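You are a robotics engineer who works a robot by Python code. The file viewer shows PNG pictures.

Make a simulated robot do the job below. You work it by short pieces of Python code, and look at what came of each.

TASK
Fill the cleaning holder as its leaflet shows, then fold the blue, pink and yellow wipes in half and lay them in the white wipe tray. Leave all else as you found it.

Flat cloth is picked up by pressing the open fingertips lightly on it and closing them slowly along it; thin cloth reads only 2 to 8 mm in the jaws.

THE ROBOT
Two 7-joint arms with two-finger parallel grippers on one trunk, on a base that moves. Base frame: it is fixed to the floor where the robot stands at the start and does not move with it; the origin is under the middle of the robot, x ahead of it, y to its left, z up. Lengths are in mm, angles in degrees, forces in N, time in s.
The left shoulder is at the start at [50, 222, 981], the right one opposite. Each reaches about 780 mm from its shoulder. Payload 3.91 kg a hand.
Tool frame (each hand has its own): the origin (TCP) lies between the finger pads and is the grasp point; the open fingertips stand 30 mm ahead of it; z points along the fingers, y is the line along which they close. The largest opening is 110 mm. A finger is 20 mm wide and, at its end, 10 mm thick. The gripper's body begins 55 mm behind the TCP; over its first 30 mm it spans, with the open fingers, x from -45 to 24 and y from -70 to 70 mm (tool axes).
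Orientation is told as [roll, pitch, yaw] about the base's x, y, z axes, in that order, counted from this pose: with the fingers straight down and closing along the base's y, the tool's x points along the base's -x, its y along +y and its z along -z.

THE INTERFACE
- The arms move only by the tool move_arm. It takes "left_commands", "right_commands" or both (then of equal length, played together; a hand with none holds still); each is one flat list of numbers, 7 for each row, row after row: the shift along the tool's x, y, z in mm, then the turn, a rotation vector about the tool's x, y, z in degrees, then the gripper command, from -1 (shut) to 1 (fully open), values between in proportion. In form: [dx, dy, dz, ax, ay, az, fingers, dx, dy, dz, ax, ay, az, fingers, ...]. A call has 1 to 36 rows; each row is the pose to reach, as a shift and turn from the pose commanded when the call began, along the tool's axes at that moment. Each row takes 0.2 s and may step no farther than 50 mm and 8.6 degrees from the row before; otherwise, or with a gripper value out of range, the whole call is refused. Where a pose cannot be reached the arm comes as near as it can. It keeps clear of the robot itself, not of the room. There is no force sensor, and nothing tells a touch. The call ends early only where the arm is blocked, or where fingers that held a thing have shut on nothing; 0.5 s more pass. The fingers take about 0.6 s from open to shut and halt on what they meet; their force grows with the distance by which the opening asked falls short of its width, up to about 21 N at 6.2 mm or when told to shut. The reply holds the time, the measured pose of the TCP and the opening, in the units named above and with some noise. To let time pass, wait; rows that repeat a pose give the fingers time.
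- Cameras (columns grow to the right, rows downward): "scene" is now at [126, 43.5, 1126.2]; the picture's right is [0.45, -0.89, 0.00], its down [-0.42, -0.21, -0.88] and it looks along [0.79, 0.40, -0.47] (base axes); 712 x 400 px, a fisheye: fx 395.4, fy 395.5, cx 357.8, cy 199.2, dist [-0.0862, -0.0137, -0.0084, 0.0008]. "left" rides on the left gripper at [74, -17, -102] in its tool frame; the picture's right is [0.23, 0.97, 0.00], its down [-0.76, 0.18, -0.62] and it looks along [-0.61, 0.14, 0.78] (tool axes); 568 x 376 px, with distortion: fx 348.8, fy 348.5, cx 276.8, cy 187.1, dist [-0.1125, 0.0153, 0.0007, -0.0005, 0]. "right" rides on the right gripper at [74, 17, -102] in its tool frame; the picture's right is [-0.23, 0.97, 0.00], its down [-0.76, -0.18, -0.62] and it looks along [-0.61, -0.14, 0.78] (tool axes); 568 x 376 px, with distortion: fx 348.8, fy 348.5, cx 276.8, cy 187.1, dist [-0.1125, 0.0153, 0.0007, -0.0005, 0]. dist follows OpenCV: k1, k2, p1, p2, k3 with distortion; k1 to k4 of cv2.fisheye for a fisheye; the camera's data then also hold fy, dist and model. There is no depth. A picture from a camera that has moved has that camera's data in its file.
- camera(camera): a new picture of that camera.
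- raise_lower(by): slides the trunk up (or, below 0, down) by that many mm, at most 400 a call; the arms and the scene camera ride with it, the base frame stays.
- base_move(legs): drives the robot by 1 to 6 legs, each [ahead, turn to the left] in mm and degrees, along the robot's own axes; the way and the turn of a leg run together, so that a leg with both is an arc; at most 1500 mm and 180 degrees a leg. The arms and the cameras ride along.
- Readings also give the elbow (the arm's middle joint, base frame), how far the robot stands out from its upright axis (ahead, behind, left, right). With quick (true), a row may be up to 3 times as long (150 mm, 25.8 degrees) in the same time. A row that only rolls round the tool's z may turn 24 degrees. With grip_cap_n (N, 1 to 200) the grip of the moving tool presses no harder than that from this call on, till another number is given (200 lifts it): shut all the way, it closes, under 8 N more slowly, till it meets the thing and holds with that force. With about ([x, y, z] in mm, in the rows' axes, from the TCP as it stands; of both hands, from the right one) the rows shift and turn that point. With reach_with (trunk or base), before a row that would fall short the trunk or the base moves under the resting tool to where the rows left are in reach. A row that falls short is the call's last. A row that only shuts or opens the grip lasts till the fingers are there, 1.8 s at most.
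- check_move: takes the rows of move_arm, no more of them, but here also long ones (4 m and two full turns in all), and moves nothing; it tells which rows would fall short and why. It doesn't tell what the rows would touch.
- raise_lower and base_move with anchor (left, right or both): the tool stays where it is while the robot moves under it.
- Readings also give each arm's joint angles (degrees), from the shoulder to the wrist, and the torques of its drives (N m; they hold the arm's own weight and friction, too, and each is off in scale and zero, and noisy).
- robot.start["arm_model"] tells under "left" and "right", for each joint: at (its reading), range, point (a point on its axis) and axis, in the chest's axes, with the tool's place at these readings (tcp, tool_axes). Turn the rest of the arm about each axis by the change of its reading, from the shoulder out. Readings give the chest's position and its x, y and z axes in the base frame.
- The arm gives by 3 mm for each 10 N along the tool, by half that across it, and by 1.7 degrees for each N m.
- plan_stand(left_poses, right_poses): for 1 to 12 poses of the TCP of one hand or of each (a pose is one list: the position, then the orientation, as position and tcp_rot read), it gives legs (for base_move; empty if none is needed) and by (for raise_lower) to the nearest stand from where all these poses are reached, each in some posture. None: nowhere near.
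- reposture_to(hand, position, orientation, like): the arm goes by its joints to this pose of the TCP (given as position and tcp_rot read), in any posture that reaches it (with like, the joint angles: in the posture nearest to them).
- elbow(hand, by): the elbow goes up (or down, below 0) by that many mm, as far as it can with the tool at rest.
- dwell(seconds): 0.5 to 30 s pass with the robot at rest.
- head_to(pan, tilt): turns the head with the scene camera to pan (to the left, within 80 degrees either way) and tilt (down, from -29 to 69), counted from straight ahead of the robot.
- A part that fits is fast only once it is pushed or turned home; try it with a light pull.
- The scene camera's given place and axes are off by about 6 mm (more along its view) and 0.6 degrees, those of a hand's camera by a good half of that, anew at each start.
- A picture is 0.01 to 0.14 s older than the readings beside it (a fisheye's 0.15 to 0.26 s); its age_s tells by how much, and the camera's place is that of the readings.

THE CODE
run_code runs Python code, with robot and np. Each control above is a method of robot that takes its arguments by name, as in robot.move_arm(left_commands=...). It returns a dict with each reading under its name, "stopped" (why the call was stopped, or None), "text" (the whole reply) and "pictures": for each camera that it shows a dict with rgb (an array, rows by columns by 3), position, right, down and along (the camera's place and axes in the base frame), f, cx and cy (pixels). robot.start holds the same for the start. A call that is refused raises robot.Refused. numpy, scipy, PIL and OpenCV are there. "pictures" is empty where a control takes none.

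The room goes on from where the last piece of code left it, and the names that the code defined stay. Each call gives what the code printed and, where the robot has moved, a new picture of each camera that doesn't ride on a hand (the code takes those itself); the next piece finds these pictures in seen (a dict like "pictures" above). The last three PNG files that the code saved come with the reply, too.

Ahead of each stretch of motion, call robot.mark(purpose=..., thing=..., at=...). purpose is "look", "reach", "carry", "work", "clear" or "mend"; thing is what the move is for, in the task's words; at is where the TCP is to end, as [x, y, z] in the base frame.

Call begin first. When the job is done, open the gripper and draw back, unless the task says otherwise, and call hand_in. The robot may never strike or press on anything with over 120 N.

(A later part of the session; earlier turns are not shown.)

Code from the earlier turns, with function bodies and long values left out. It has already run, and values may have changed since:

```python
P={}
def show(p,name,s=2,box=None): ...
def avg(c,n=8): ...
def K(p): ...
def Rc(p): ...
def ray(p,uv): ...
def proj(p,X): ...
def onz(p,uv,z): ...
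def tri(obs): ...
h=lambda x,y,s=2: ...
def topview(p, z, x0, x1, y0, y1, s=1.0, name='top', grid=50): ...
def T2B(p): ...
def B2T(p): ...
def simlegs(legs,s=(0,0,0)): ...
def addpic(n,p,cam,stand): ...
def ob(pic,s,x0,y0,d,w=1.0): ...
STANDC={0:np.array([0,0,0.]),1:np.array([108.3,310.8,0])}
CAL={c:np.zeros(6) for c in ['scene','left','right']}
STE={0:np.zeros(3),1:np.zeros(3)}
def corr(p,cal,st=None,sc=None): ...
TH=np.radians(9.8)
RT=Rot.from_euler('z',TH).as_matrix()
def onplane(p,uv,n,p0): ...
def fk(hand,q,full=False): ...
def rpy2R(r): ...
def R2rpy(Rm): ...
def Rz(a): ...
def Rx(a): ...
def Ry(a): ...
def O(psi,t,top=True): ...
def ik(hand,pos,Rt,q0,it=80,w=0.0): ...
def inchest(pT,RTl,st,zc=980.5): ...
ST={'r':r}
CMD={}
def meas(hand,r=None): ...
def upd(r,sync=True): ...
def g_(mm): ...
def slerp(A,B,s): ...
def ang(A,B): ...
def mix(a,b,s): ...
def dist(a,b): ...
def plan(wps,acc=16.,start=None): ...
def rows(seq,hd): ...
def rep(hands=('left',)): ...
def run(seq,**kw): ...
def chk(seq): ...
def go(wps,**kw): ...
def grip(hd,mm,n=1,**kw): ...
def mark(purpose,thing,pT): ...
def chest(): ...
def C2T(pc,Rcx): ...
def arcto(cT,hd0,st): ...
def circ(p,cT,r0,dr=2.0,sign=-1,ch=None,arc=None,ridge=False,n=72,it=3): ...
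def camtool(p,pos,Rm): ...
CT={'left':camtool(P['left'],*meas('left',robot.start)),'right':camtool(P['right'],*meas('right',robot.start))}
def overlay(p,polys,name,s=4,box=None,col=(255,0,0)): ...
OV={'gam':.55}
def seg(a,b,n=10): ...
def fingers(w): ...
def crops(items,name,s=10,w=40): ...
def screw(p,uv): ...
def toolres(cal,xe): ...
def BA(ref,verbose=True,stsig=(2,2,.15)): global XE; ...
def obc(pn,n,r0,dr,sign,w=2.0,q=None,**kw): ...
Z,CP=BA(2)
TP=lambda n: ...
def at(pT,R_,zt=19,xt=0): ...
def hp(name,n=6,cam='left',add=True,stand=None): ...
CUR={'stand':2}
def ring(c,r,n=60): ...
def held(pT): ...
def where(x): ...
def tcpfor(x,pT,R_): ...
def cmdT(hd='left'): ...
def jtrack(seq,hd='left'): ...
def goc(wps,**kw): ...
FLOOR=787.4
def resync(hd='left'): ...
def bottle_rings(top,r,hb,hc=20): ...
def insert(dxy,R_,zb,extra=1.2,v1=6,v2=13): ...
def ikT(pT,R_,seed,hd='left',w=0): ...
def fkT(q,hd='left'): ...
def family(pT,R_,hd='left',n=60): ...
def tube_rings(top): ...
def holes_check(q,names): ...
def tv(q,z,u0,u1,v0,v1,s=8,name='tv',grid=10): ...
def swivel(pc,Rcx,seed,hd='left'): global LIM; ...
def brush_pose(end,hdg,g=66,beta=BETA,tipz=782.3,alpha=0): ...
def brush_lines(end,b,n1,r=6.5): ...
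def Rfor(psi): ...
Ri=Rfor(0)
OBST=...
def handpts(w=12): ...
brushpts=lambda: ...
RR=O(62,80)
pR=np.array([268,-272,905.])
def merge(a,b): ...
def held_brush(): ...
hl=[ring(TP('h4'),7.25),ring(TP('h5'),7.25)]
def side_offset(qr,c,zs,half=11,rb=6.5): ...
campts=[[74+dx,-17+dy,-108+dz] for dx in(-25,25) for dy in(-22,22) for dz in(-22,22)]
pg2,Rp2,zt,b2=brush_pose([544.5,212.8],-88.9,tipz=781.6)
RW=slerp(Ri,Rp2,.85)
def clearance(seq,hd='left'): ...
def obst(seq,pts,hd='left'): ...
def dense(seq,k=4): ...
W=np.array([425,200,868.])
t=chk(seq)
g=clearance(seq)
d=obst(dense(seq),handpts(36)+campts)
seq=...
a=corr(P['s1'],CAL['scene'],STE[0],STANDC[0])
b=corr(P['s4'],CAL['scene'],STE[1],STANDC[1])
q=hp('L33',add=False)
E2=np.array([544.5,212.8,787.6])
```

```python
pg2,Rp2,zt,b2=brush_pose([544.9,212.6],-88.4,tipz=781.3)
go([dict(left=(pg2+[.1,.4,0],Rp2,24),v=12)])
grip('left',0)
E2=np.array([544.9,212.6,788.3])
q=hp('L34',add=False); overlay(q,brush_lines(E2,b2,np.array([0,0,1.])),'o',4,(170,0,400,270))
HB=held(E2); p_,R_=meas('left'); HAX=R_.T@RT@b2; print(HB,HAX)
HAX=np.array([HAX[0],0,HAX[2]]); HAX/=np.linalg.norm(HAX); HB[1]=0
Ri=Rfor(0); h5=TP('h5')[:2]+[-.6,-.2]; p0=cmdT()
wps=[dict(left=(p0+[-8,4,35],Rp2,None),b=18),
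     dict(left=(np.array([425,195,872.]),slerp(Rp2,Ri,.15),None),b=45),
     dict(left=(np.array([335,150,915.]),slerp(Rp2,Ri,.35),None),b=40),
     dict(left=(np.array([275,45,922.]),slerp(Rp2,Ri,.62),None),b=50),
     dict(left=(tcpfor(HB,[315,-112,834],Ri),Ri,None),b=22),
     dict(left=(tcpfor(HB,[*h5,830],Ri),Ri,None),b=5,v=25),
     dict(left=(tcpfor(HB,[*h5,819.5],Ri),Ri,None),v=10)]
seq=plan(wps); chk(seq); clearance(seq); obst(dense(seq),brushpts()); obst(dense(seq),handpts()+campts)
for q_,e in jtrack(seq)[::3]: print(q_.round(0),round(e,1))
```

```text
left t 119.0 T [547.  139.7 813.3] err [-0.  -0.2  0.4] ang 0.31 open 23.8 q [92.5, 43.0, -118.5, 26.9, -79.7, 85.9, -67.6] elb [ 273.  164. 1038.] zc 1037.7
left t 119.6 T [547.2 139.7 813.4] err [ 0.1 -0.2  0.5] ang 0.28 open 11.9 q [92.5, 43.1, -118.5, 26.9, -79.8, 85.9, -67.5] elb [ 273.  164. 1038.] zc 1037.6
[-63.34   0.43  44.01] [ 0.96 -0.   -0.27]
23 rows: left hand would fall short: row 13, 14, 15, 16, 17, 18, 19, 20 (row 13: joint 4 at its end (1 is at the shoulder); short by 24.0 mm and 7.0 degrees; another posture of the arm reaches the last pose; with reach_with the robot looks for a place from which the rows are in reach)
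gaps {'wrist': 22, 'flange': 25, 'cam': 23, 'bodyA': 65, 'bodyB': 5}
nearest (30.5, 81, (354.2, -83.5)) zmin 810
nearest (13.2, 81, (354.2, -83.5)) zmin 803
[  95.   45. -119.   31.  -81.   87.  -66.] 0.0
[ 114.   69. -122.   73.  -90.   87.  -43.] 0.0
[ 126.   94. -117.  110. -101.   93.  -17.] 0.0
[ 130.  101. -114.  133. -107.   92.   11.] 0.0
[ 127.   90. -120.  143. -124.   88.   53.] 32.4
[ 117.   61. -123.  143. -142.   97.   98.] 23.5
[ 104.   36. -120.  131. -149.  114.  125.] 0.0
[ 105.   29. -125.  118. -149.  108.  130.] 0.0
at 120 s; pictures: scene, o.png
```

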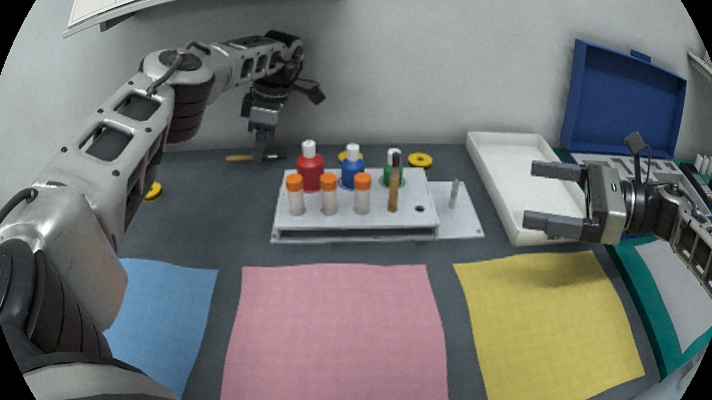

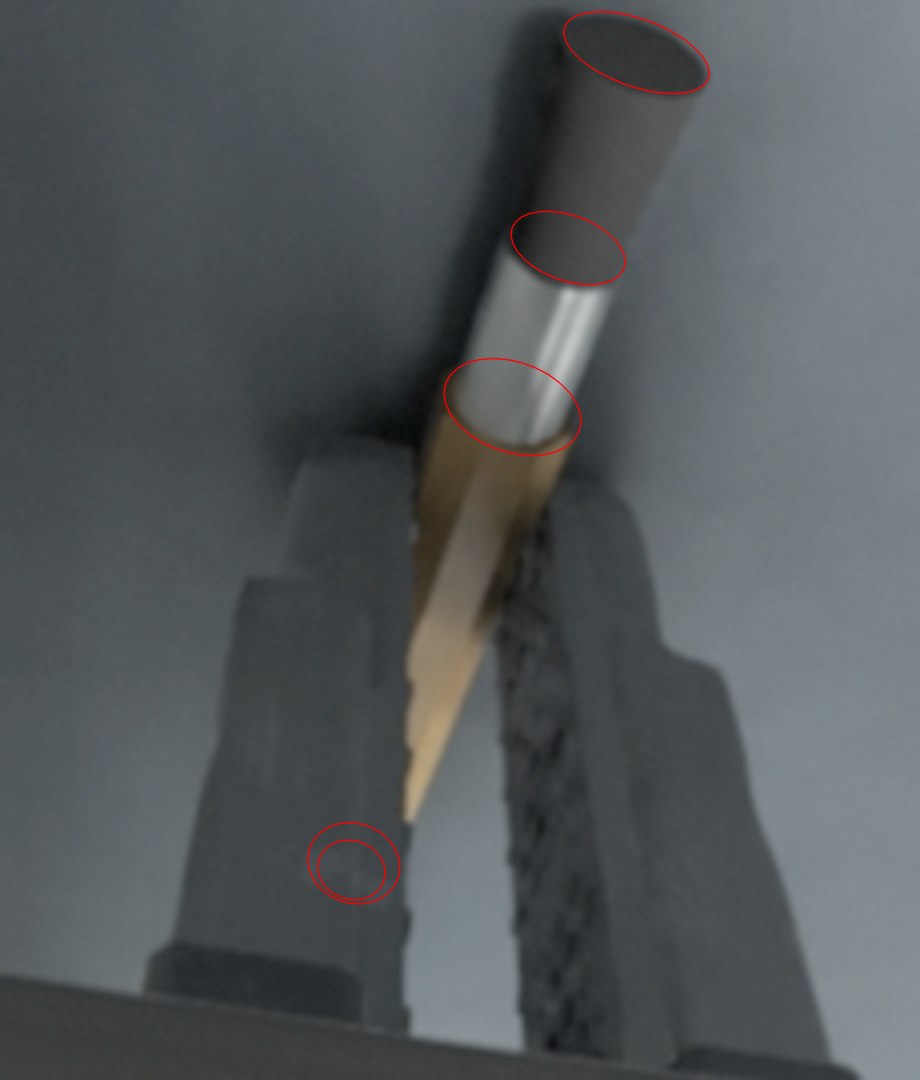

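```python
import io,contextlib
def score(wps,extra_pts,w=12):
    seq=plan(wps)
    with contextlib.redirect_stdout(io.StringIO()):
        g=clearance(seq[5:]); d1=obst(dense(seq[:-5],2),extra_pts); d2=obst(dense(seq[:-5],2),handpts(w)+campts)
    J=jtrack(seq); m=min(min(144-q_[3],115-q_[5]) for q_,e in J); e=max(e for q_,e in J)
    return min(g-10,d1-10,d2-8,(m-1)*3)-e,(g,d1,d2,round(m),round(e,1),len(seq))
res=[]
for (a,sa) in [([330,20,945],.5),([310,10,935],.42),([345,30,960],.55),([320,0,945],.5)]:
  for (b_,sb) in [([305,-105,930],.8),([295,-110,915],.85),([320,-110,940],.8)]:
    wps=[dict(left=(p0+[-8,4,35],Rp2,None),b=18),
     dict(left=(np.array([425,185,875.]),slerp(Rp2,Ri,.15),None),b=45),
     dict(left=(np.array([350,120,925.]),slerp(Rp2,Ri,.3),None),b=40),
     dict(left=(np.array(a,float),slerp(Rp2,Ri,sa),None),b=50),
     dict(left=(np.array(b_,float),slerp(Rp2,Ri,sb),None),b=30),
     dict(left=(tcpfor(HB,[*h5,832],Ri),Ri,None),b=6,v=30),
     dict(left=(tcpfor(HB,[*h5,819.5],Ri),Ri,None),v=10)]
    s_=score(wps,brushpts()); res.append((s_[0],wps)); print(a,sa,b_,sb,round(s_[0],1),s_[1])
wps=max(res,key=lambda x:x[0])[1]; seq=plan(wps); t=chk(seq); obst(dense(seq),brushpts()); obst(dense(seq),handpts()+campts)
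print(np.array([B2T(s_['left'][0]+s_['left'][1]@HB) for s_ in seq]).round(0)[-12:])
```

```text
[330, 20, 945] 0.5 [305, -105, 930] 0.8 4.7 (16, 17.5, 12.7, 5, np.float64(0.0), 24)
[330, 20, 945] 0.5 [295, -110, 915] 0.85 5.6 (16, 21.9, 13.6, 5, np.float64(0.0), 23)
[330, 20, 945] 0.5 [320, -110, 940] 0.8 -0.2 (16, 9.8, 8.4, 5, np.float64(0.0), 24)
[310, 10, 935] 0.42 [305, -105, 930] 0.8 5.0 (16, 21.5, 13.0, 5, np.float64(0.0), 24)
[310, 10, 935] 0.42 [295, -110, 915] 0.85 6.0 (16, 26.2, 15.3, 5, np.float64(0.0), 24)
[310, 10, 935] 0.42 [320, -110, 940] 0.8 0.6 (16, 13.2, 8.6, 5, np.float64(0.0), 24)
[345, 30, 960] 0.55 [305, -105, 930] 0.8 4.3 (16, 15.0, 12.3, 5, np.float64(0.0), 24)
[345, 30, 960] 0.55 [295, -110, 915] 0.85 5.2 (16, 15.2, 13.4, 5, np.float64(0.0), 23)
[345, 30, 960] 0.55 [320, -110, 940] 0.8 -1.9 (16, 8.1, 8.2, 5, np.float64(0.0), 24)
[320, 0, 945] 0.5 [305, -105, 930] 0.8 4.7 (16, 19.1, 12.7, 5, np.float64(0.0), 24)
[320, 0, 945] 0.5 [295, -110, 915] 0.85 6.0 (16, 24.6, 14.3, 5, np.float64(0.0), 23)
[320, 0, 945] 0.5 [320, -110, 940] 0.8 0.5 (16, 11.7, 8.5, 5, np.float64(0.0), 24)
24 rows: every row is in reach
nearest (26.2, 60, (354.2, -83.5)) zmin 809
nearest (13.8, 80, (354.2, -83.5)) zmin 802
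[[ 299.   23.  865.]
 [ 299.    0.  858.]
 [ 300.  -23.  853.]
 [ 301.  -45.  848.]
 [ 304.  -68.  844.]
 [ 306.  -87.  841.]
 [ 311.  -99.  839.]
 [ 322. -108.  837.]
 [ 335. -115.  834.]
 [ 348. -121.  833.]
 [ 354. -123.  827.]
 [ 354. -123.  819.]]
at 120 s; pictures: scene
```

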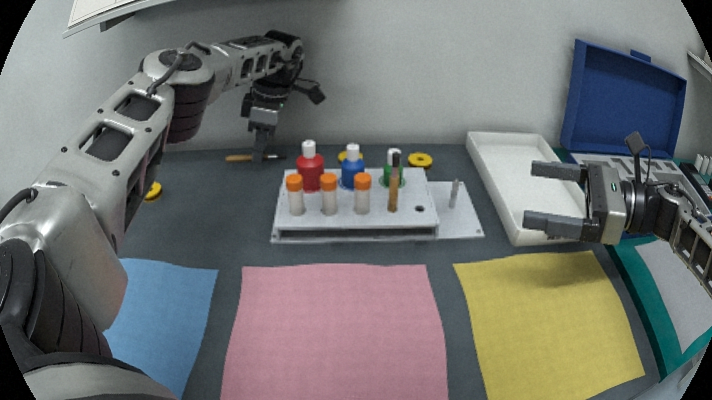

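```python
mark('carry','brush',tcpfor(HB,[*h5,FLOOR],Ri))
run(seq)
q=hp('L35',add=False); qr=hp('R35',n=12,cam='right',add=False)
print('end',where(HB),TP('h5'))
c5=circ(qr,TP('h5')+[-.2,-1.9,0],7.25,2,1,arc=(130,350)); print(c5)
hole=c5[0]
print(side_offset(qr,hole,[823,826,829,832,836,840,845,850,860,870]))
ax=[seg(T2B(hole),T2B(hole+[0,0,70]))]
uv=proj(qr,T2B(hole))[0].astype(int); bx=(uv[0]-40,uv[1]-72,uv[0]+35,uv[1]+18)
OV['gam']=.8; overlay(qr,[ring(hole,7.25)]+ax,'o2',12,bx); OV['gam']=None
overlay(q,held_brush()+hl+[ring(TP('h3'),12),ring(TP('hG'),19.3)],'o',3,(60,0,460,300))
```

```text
left t 124.9 T [ 328.7 -123.6  892.9] err [ 0.1 -0.2  0.5] ang 0.22 open 11.9 q [106.1, 27.4, -127.8, 116.8, -147.8, 106.7, 132.4] elb [ 259.   90. 1102.] zc 1038.2
end [ 353.91 -123.41  820.02] [ 354.28 -123.21  815.07]
(array([ 354.15, -125.2 ,  815.07]), np.float64(7.384702597245757), np.float64(0.08915350435015812), 72)
(array([ 0.9 , -0.44,  0.  ]), [(823, np.float64(0.1), np.float64(11.0)), (826, np.float64(0.1), np.float64(12.2)), (829, np.float64(0.1), np.float64(12.2)), (832, np.float64(-0.1), np.float64(12.2)), (836, np.float64(-0.4), np.float64(12.8)), (840, np.float64(1.2), np.float64(9.6)), (845, np.float64(0.0), np.float64(12.0)), (850, np.float64(0.0), np.float64(12.0)), (860, np.float64(0.3), np.float64(12.6)), (870, np.float64(-0.2), np.float64(11.6))])
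at 125 s; pictures: scene, o2.png, o.png
```

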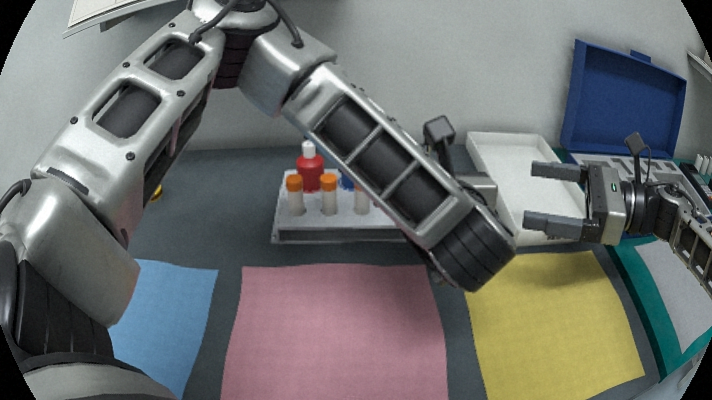

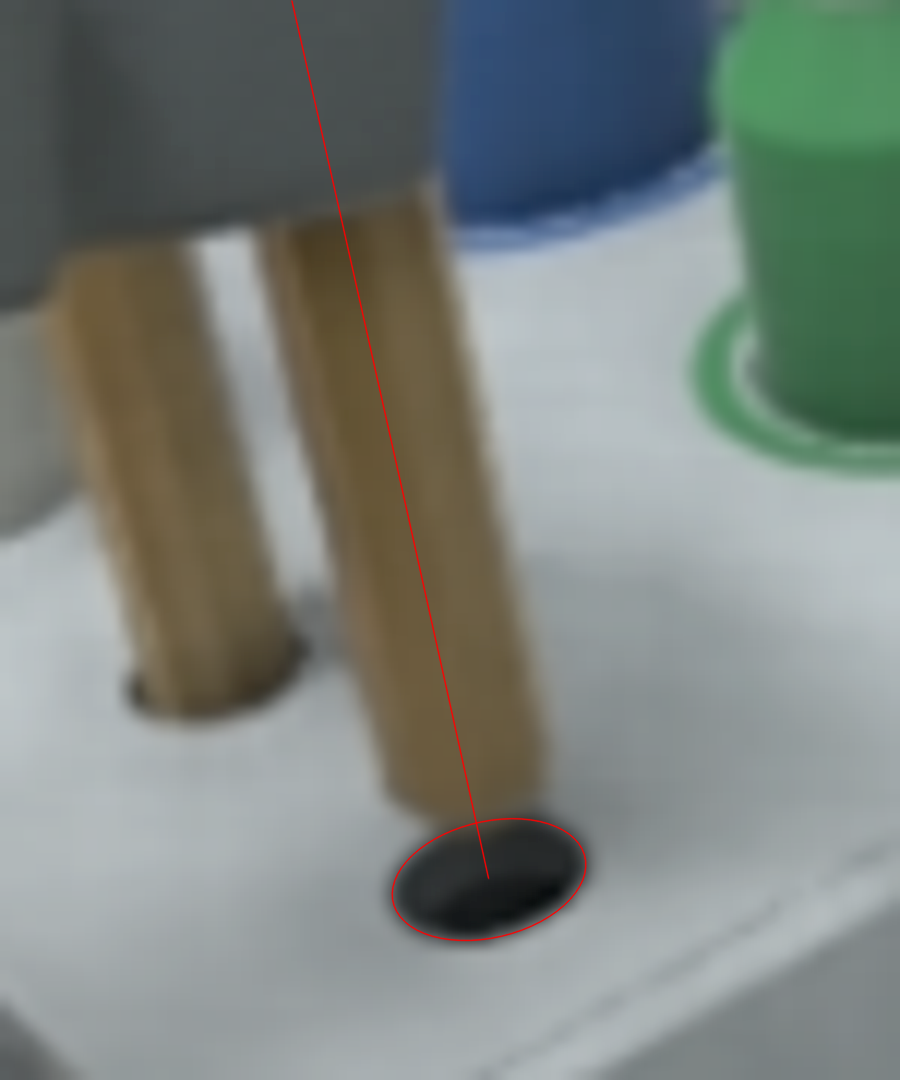

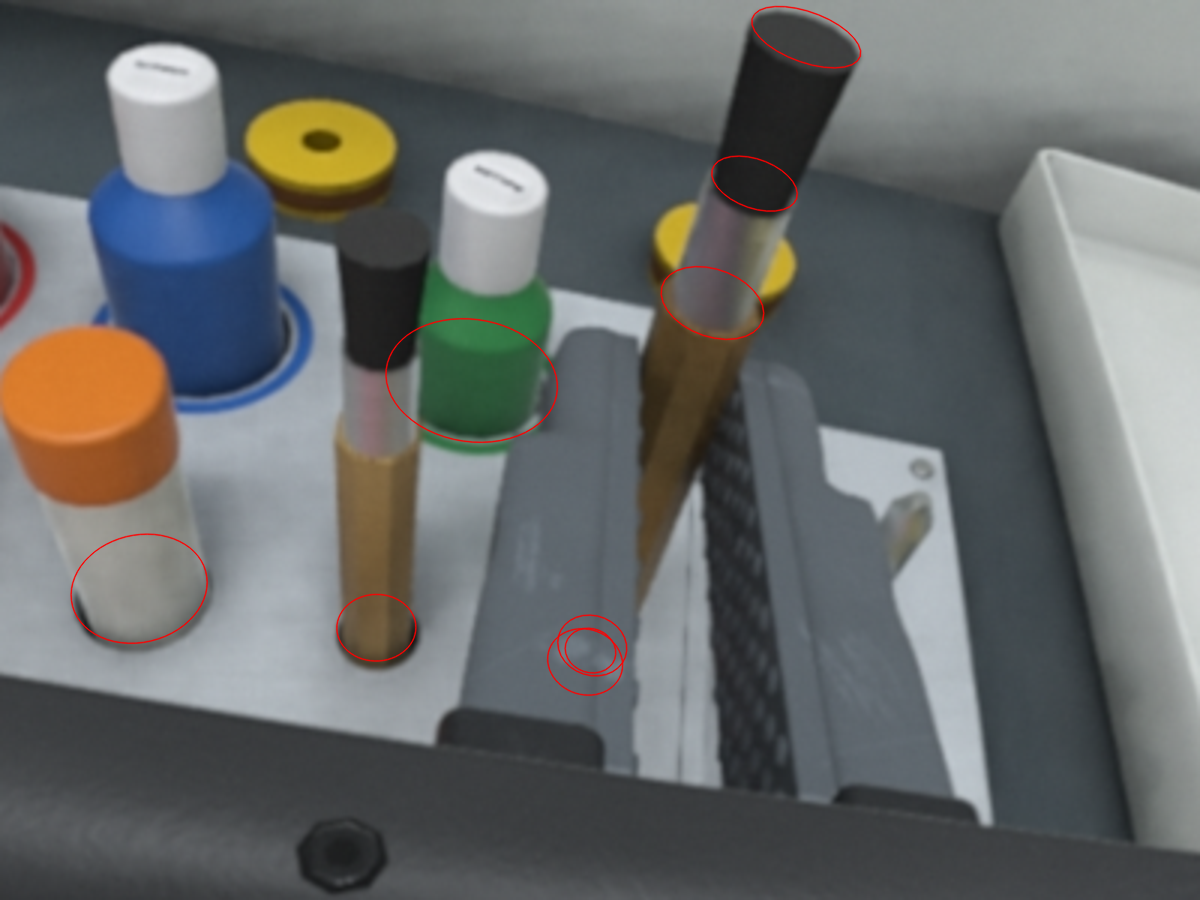

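```python
p0=cmdT()+[-.2,-.35,0]; b0=where(HB)[2]
go([dict(left=(p0+[0,0,810-b0],Ri,None),v=4)])
ez=(meas('left')[0]-CMD['left'][0])[2]
if ez<1.2:
    go([dict(left=(p0+[0,0,786.3-b0],Ri,None),v=9)])
print(where(HB))
q=hp('L36',add=False); overlay(q,held_brush(),'o',3,(60,0,460,300))
qr=hp('R36',cam='right',add=False); show(qr,'o2',4,(200,0,500,200))
```

```text
left t 125.7 T [ 328.9 -123.6  882.3] err [ 0.5  0.2 -0.1] ang 0.24 open 11.9 q [104.6, 26.9, -128.3, 116.1, -148.8, 106.7, 133.3] elb [ 260.   87. 1095.] zc 1038.2
left t 126.8 T [ 328.  -123.7  858.7] err [-0.4  0.  -0. ] ang 0.22 open 11.9 q [101.1, 25.8, -129.4, 114.2, -150.9, 106.6, 135.3] elb [ 261.   80. 1079.] zc 1038.2
[ 353.18 -123.49  785.82]
at 127 s; pictures: scene, o.png, o2.png
```

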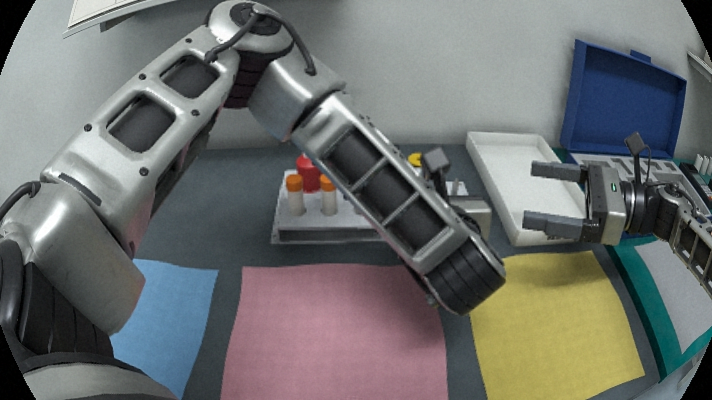

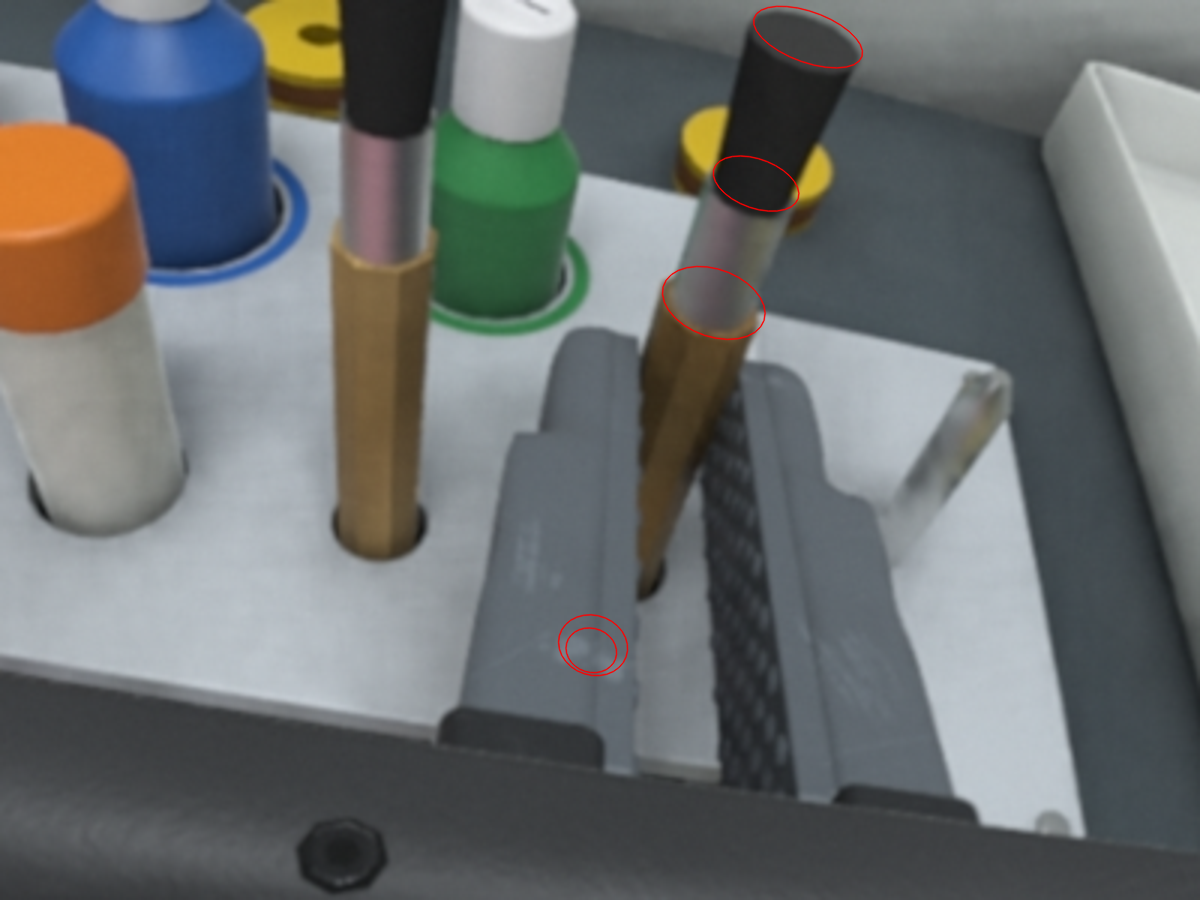

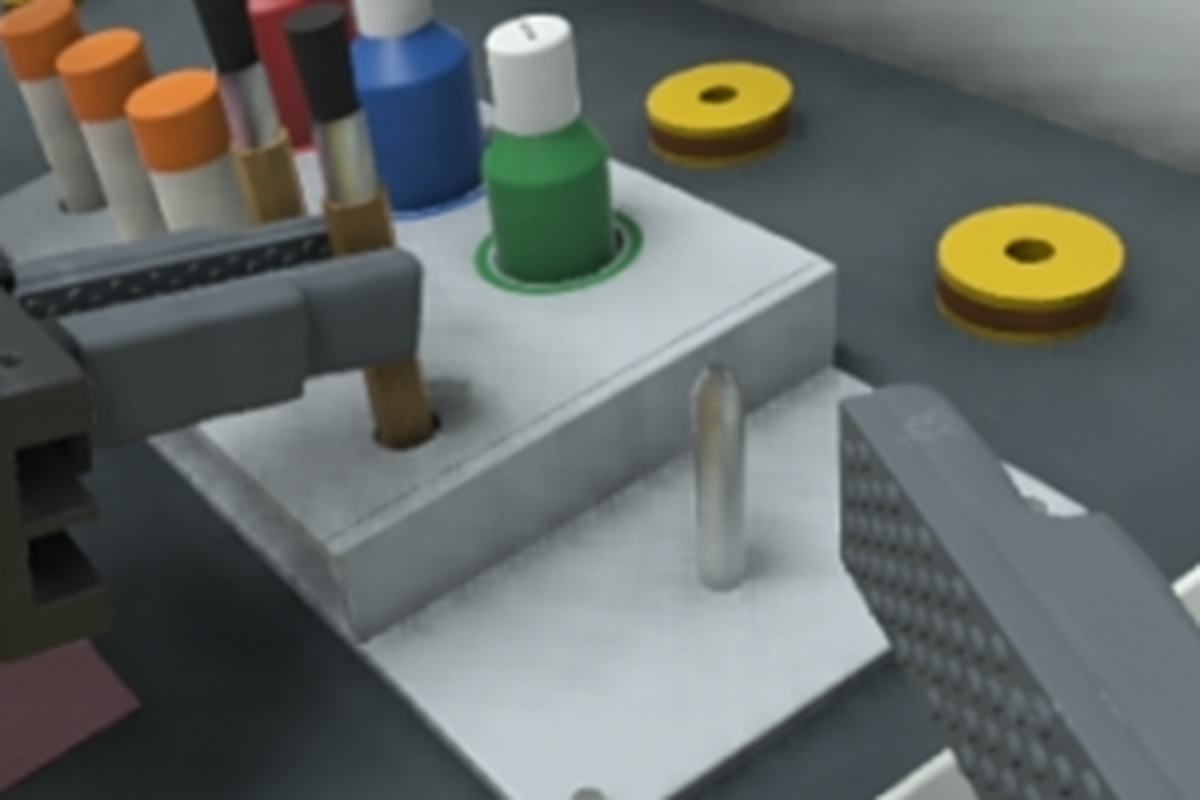

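```python
q7=corr(P['L7'],CAL['left']); q36=CP['L36']; q35=CP['L35']; qr=CP['R36']
def peg_lines(c,top=843): 
    c=np.array([c[0],c[1],0.]); return [ring(c+[0,0,787.4],4.5),ring(c+[0,0,top-7],4.5),ring(c+[0,0,top],2)]
X,e=tri([(q7,h(1045,494,2.5)),(q36,np.array(h(978,378,3))+[60,0]),(qr,np.array(h(716,368,4))+[200,0])]); print(B2T(X),e)
X,e=tri([(q7,h(1045,494,2.5)),(q36,np.array(h(978,378,3))+[60,0])]); print(B2T(X),e); pt=B2T(X)
print(B2T(onz(qr,np.array(h(722,578,4))+[200,0],787.4)),TP('pegB'))
overlay(q7,peg_lines(pt,pt[2]),'o1',10,(365,155,440,215)); overlay(q36,peg_lines(pt,pt[2]),'o',8,(340,110,410,200))
print(circ(corr(P['L9'],CAL['left']),TP('d2'),21,2.5,-1,ch=[.5,.5,-1]),circ(corr(P['L9'],CAL['left']),TP('d2'),5.3,2,1))
print(circ(CP['L13'],TP('d1'),21,2.5,-1,ch=[.5,.5,-1],arc=(-100,100)),circ(CP['L13'],TP('d1'),5.3,2,1))
def disc_rings(c): c=np.array(c); return [ring(c,21),ring(c,5.3),ring(c+[0,0,-13.3],21)]
overlay(qr,peg_lines(pt,pt[2])+disc_rings(TP('d3')),'o2',7,(350,40,500,160))
```

```text
[ 391.32 -183.33  838.29] [[-2.6, -1.1], [3.7, -1.1], [-0.9, 0.6]]
[ 390.88 -183.16  838.18] [[-3.0, -0.5], [3.5, -0.4]]
[ 389.85 -186.45  787.4 ] [ 390.68 -184.72  786.91]
(array([531.67, -26.53, 794.84]), np.float64(22.249838446049818), np.float64(0.12755233292349644), 72) (array([531.86, -26.9 , 794.84]), np.float64(5.71997129960494), np.float64(0.0043565864825145795), 72)
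(array([444.05, 342.29, 794.86]), np.float64(22.105261552379783), np.float64(0.004586655789603711), 72) (array([444.19, 342.27, 794.86]), np.float64(5.764419935854204), np.float64(0.0044037425965055554), 72)
at 127 s; pictures: o1.png, o.png, o2.png
```

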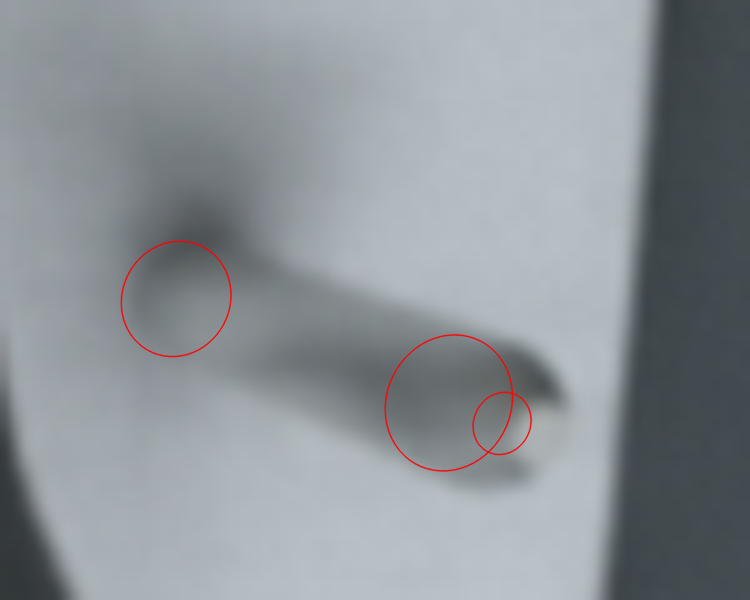

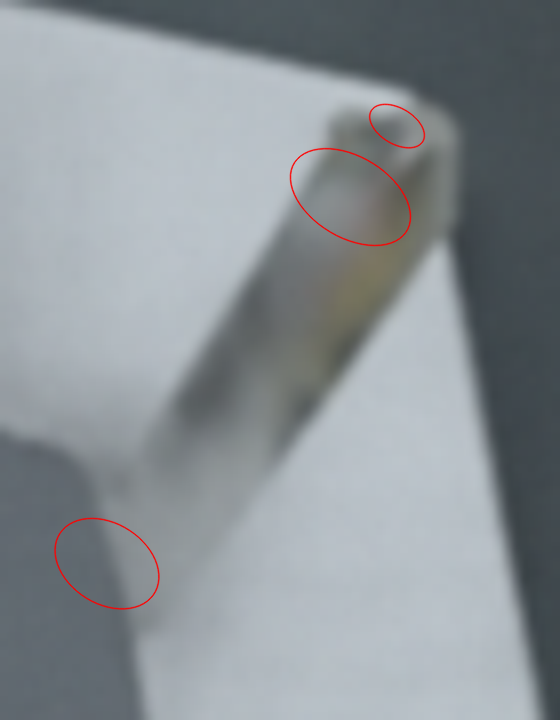

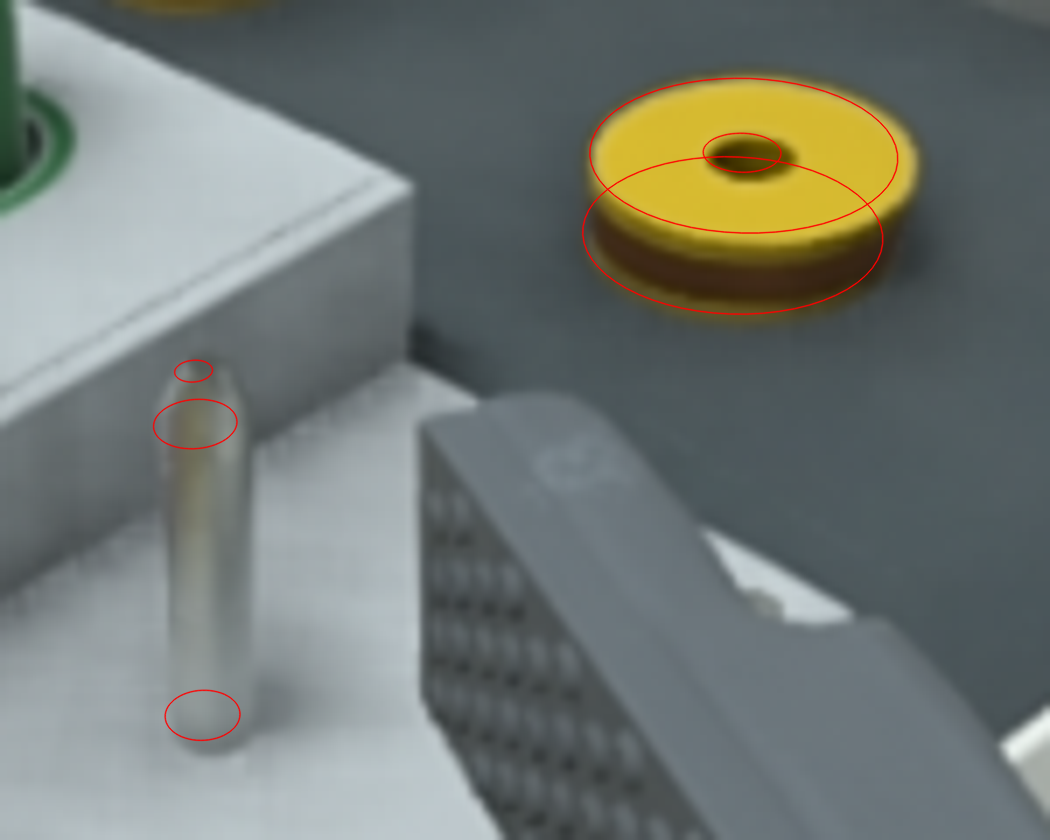

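```python
OBST.append((354.2,-123.3,8,909))
def disc_rings(c): c=np.array(c); return [ring(c,22.1),ring(c,5.75),ring(c+[0,0,-13.2],22.1)]
TD=18
def disc_pose(c,psi,tipz=782.0):
    R_=O(psi,TD); low=(R_@np.array([-10,0,30.]))[2]; z=tipz-low
    # the spool's axis passes the pad 2 mm to the low side of its middle, at the height of its top face
    zt=(z-795)/-R_[2,2]; p_=np.array([c[0],c[1],0.])-(R_@np.array([-1.0,0,zt]))*[1,1,0]; p_[2]=z
    return p_,R_
d3=TP('d3'); pg,Rd=disc_pose(d3,-30); print(pg)
mark('clear','brush',cmdT()+[-45,0,15])
grip('left',25)
mark('reach','spool',pg)
sl=plan([dict(left=(cmdT()+[-42,-3,16],Ri,25),b=14,v=30),dict(left=(np.array([315,-200,905.]),slerp(Ri,Rd,.45),25),b=35),dict(left=(np.array([440,-195,885.]),slerp(Ri,Rd,.9),50),b=40),dict(left=(pg+[-4,0,30],Rd,62))])
pR2=pR-135*np.array([np.cos(np.radians(62)),np.sin(np.radians(62)),-.1]); sr=plan([dict(right=(pR2,RR,None))])
seq=merge(sl,sr); t=chk(seq); g=clearance(sl); d=obst(dense(sl[4:]),handpts(30)+campts); print(obst(dense(sl[-6:]),handpts(62)+campts))
for q_,e in jtrack(sl)[::3]: print(q_.round(0),round(e,1))
if 'every row' in t and g>10 and d>12:
    run(seq)
    q=hp('L37',add=False); c=circ(q,d3,5.75,2.5,1); print(d3,c,circ(q,c[0],22.1,2,-1,ch=[.5,.5,-1],arc=(-100,60)))
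    overlay(q,disc_rings(c[0]),'o',3,(100,30,460,300))
```

```text
[ 515.64 -151.54  813.62]
left t 127.3 T [ 328.  -123.8  858.5] err [-0.3 -0.1 -0.2] ang 0.22 open 24.8 q [101.1, 25.8, -129.5, 114.2, -150.9, 106.6, 135.3] elb [ 261.   80. 1079.] zc 1038.2
15 rows: every row is in reach
gaps {'wrist': 90, 'flange': 94, 'cam': 32, 'bodyA': 116, 'bodyB': 86}
nearest (7.9, 19, (354.2, -123.3)) zmin 812
nearest (8.3, 0, (354.2, -123.3)) zmin 812
8.3
[ 101.   25. -129.  116. -150.  109.  136.] 0.0
[ 104.   25. -122.  117. -142.  105.  129.] 0.0
[ 108.   28. -114.  106. -127.   86.  106.] 0.0
[ 105.   33. -110.   85. -108.   70.   71.] 0.0
[  97.   31. -106.   54.  -90.   67.   34.] 0.0
at 127 s; pictures: scene
```

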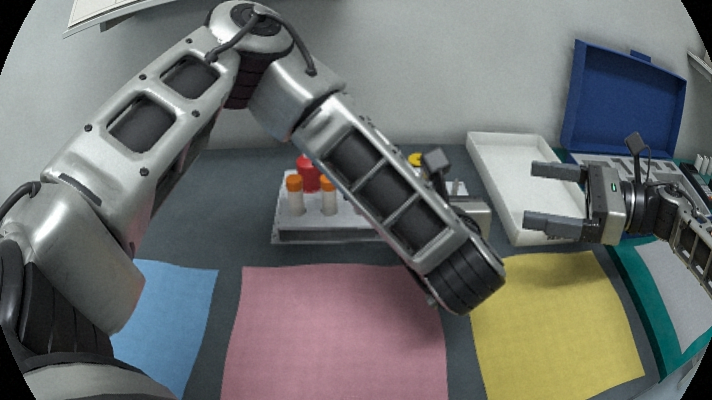

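```python
def handpts(w=12): return [[x,sy*(w/2+y),z] for sy in(1,-1) for x in(-10,10) for y,z in((0,30),(10,30),(17,8),(17,-20),(22,-55))]+[[x,y,z] for x in(-45,-22,0,24) for y in(-57,-38,-19,0,19,38,57) for z in(-55,-85,-120)]
sl=plan([dict(left=(cmdT()+[-42,-3,16],Ri,25),b=14,v=30),dict(left=(np.array([305,-200,925.]),slerp(Ri,Rd,.5),25),b=35),dict(left=(np.array([470,-185,910.]),slerp(Ri,Rd,.95),50),b=40),dict(left=(pg+[-4,0,30],Rd,62))])
seq=merge(sl,sr); t=chk(seq); g=clearance(sl); d=obst(dense(sl[4:]),handpts(40)+campts)
if 'every row' in t and g>10 and d>12:
    run(seq)
    q=hp('L37',add=False); c=circ(q,d3,5.75,2.5,1); print(d3,c,circ(q,c[0],22.1,2,-1,ch=[.5,.5,-1],arc=(-100,60)))
    overlay(q,disc_rings(c[0]),'o',3,(100,30,460,300))
```

```text
15 rows: every row is in reach
gaps {'wrist': 83, 'flange': 94, 'cam': 32, 'bodyA': 116, 'bodyB': 86}
nearest (19.9, 0, (354.2, -123.3)) zmin 812
left t 131.3 T [ 511.8 -151.1  843.6] err [ 0.1  0.4 -0. ] ang 0.14 open 60.4 q [93.2, 29.0, -102.6, 43.0, -87.0, 67.8, 23.1] elb [ 267.   90. 1048.] zc 1037.2
right t 131.3 T [ 204.5 -391.2  918.5] err [-0.1 -0.   0. ] ang 0.2 open 109.9 q [84.8, 24.4, -99.8, 44.1, -2.9, 78.8, -100.0] elb [-145. -447. 1009.] zc 1037.2
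[ 520.06 -154.09  794.89] (array([ 521.08, -154.63,  794.89]), np.float64(5.840315877367653), np.float64(0.0013876770124316984), 72) (array([ 521.34, -154.63,  794.89]), np.float64(21.918718216421393), np.float64(0.09541137767419272), 72)
at 131 s; pictures: scene, o.png
```

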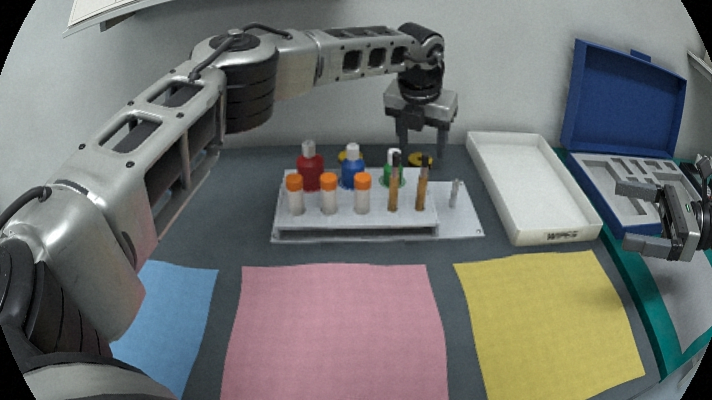

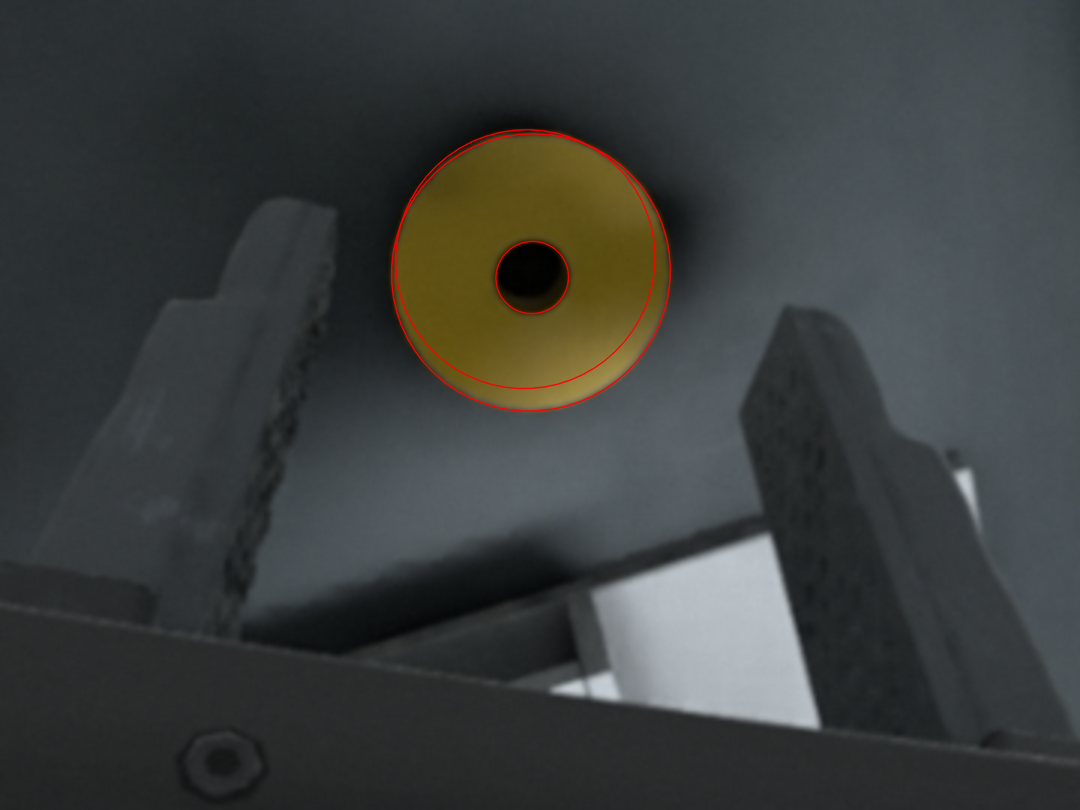

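```python
def pick_disc(c,psi):
    global HB
    pg,Rd=disc_pose(c,psi); e=((meas('left')[0]-CMD['left'][0])@RT)
    go([dict(left=(pg-e*.7,Rd,56),v=15)]); grip('left',0)
    assert 40<ST['r']['left_opening']<46
    q=hp('tmp',add=False); cc=circ(q,[c[0],c[1],794.9],5.75,2,1); print('bore',cc)
    HB=held(cc[0]+[0,0,-13.3]); print('HB',HB)
    return q,Rd
q,Rd=pick_disc([521.2,-154.6],-30)
overlay(q,disc_rings(where(HB)+[0,0,13.3]),'o1',3,(100,30,460,300))
PEG=np.array([390.3,-185.0]); Rpeg=O(62,TD)
p0=cmdT()
wps=[dict(left=(p0+[-6,-4,50],Rd,None),b=22),dict(left=(tcpfor(HB,[435,-200,858],O(40,TD)),O(40,TD),None),b=25),dict(left=(tcpfor(HB,[*PEG,853],Rpeg),Rpeg,None),b=4),dict(left=(tcpfor(HB,[*PEG,843.5],Rpeg),Rpeg,None),v=10)]
seq=plan(wps); t=chk(seq); g=clearance(seq); OB0=OBST; OBST=[o for o in OB0 if o[0]!=391.5]; d=obst(dense(seq),handpts(44)+campts)
fin=plan(wps+[dict(left=(tcpfor(HB,[*PEG,FLOOR],Rpeg),Rpeg,54))]); chk(fin); obst(fin[-4:],handpts(54)+campts)
for q_,e in jtrack(fin)[::3]: print(q_.round(0),round(e,1))
```

```text
left t 132.3 T [ 516.1 -152.4  813.8] err [-0.6 -0.   0.2] ang 0.14 open 57.4 q [89.7, 27.1, -102.3, 39.0, -86.8, 65.0, 21.1] elb [ 264.   81. 1031.] zc 1037.2
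left t 133.2 T [ 516.3 -152.2  813.5] err [-0.4  0.2 -0.1] ang 0.14 open 42.9 q [89.6, 27.2, -102.3, 39.0, -86.9, 64.9, 21.1] elb [ 264.   81. 1031.] zc 1037.2
bore (array([ 521.26, -154.44,  794.9 ]), np.float64(5.92452030384322), np.float64(0.008653205861665292), 72)
HB [-4.72 -0.61 32.02]
18 rows: every row is in reach
gaps {'wrist': 85, 'flange': 91, 'cam': 28, 'bodyA': 112, 'bodyB': 82}
nearest (30.1, 68, (354.2, -123.3)) zmin 806
21 rows: every row is in reach
nearest (25.1, 3, (354.2, -123.3)) zmin 788
[  91.   27. -102.   40.  -87.   66.   21.] 0.0
[  96.   27. -104.   45.  -89.   72.   36.] 0.0
[  98.   23. -107.   46.  -91.   77.   64.] 0.0
[  99.   16. -108.   41.  -91.   85.   86.] 0.0
[  99.   10. -108.   35.  -89.   91.  102.] 0.0
[ 100.   13. -108.   44.  -87.   96.  125.] 0.0
[  97.   14. -109.   46.  -87.   94.  131.] 0.0
at 133 s; pictures: scene, o1.png
```

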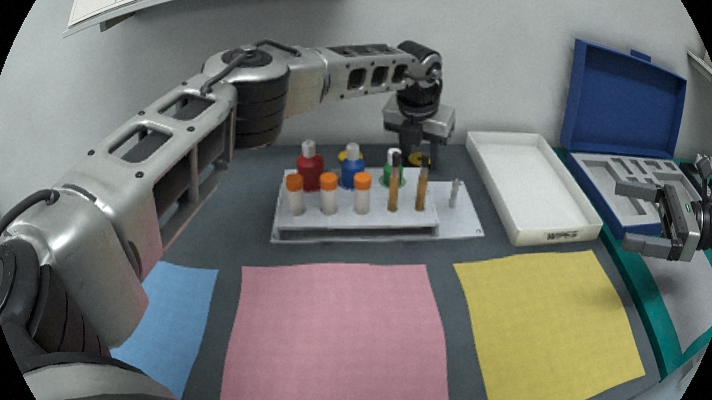

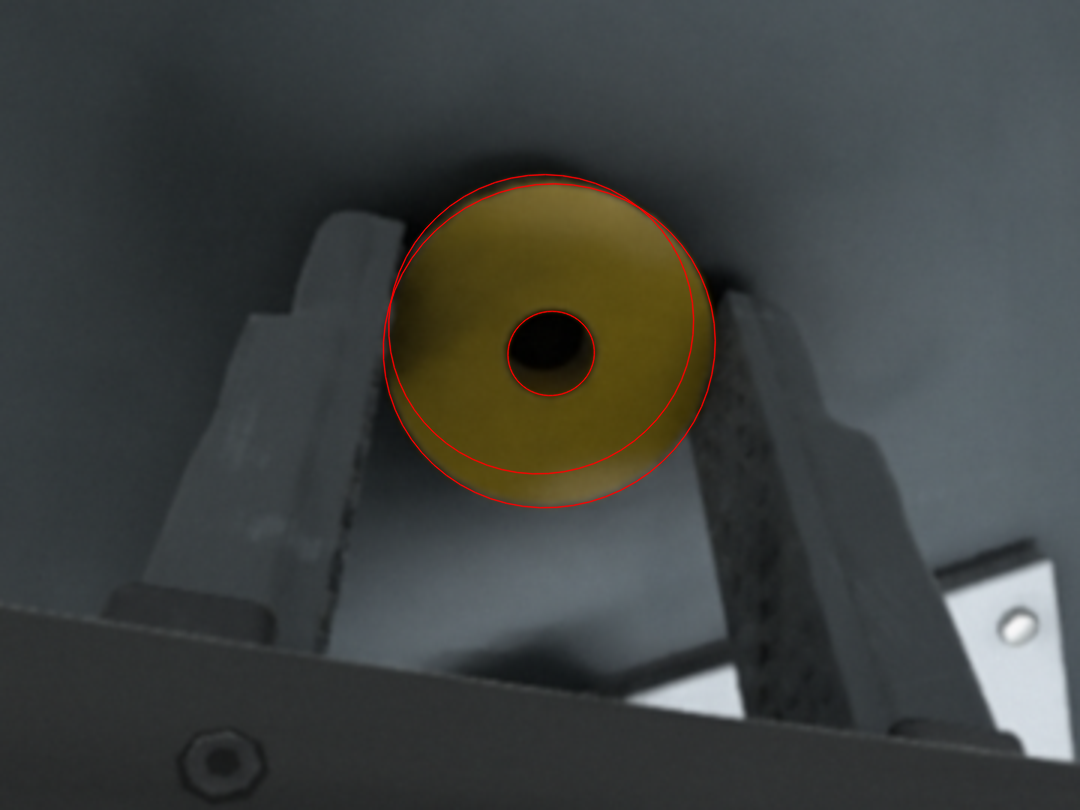

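```python
mark('carry','spool',tcpfor(HB,[*PEG,FLOOR],Rpeg))
run(seq)
def peg_lines(c,top=839): 
    c=np.array([c[0],c[1],0.]); return [ring(c+[0,0,787.4],5),ring(c+[0,0,top-6],5),ring(c+[0,0,top],2.3)]
q=hp('L38',add=False); qr=hp('R38',n=8,cam='right',add=False); print(where(HB),circ(q,where(HB)+[0,0,13.3],5.75,2,1))
OV['gam']=.7
overlay(q,disc_rings(where(HB)+[0,0,13.3])+[ring(where(HB),5.75)]+peg_lines(PEG)[2:]+[ring(TP('h5'),7.25),ring(TP('hG'),19.3),ring(TP('h4'),7.25)],'o',4,(100,0,440,260))
uv=proj(qr,T2B(where(HB)))[0].astype(int)
overlay(qr,disc_rings(where(HB)+[0,0,13.3])[::2]+peg_lines(PEG)+[ring(TP('h5'),7.25)],'o2',8,(uv[0]-70,uv[1]-40,uv[0]+60,uv[1]+80))
```

```text
left t 137.2 T [ 388.2 -190.4  875.3] err [-0.1 -0.4 -0.1] ang 0.2 open 42.9 q [99.4, 13.6, -109.4, 46.4, -85.3, 95.8, 130.3] elb [ 236.   18. 1079.] zc 1037.6
[ 390.28 -185.43  843.39] (array([ 390.3 , -186.45,  856.69]), np.float64(4.8513436903293705), np.float64(0.4844448728146098), 67)
at 137 s; pictures: scene, o.png, o2.png
```

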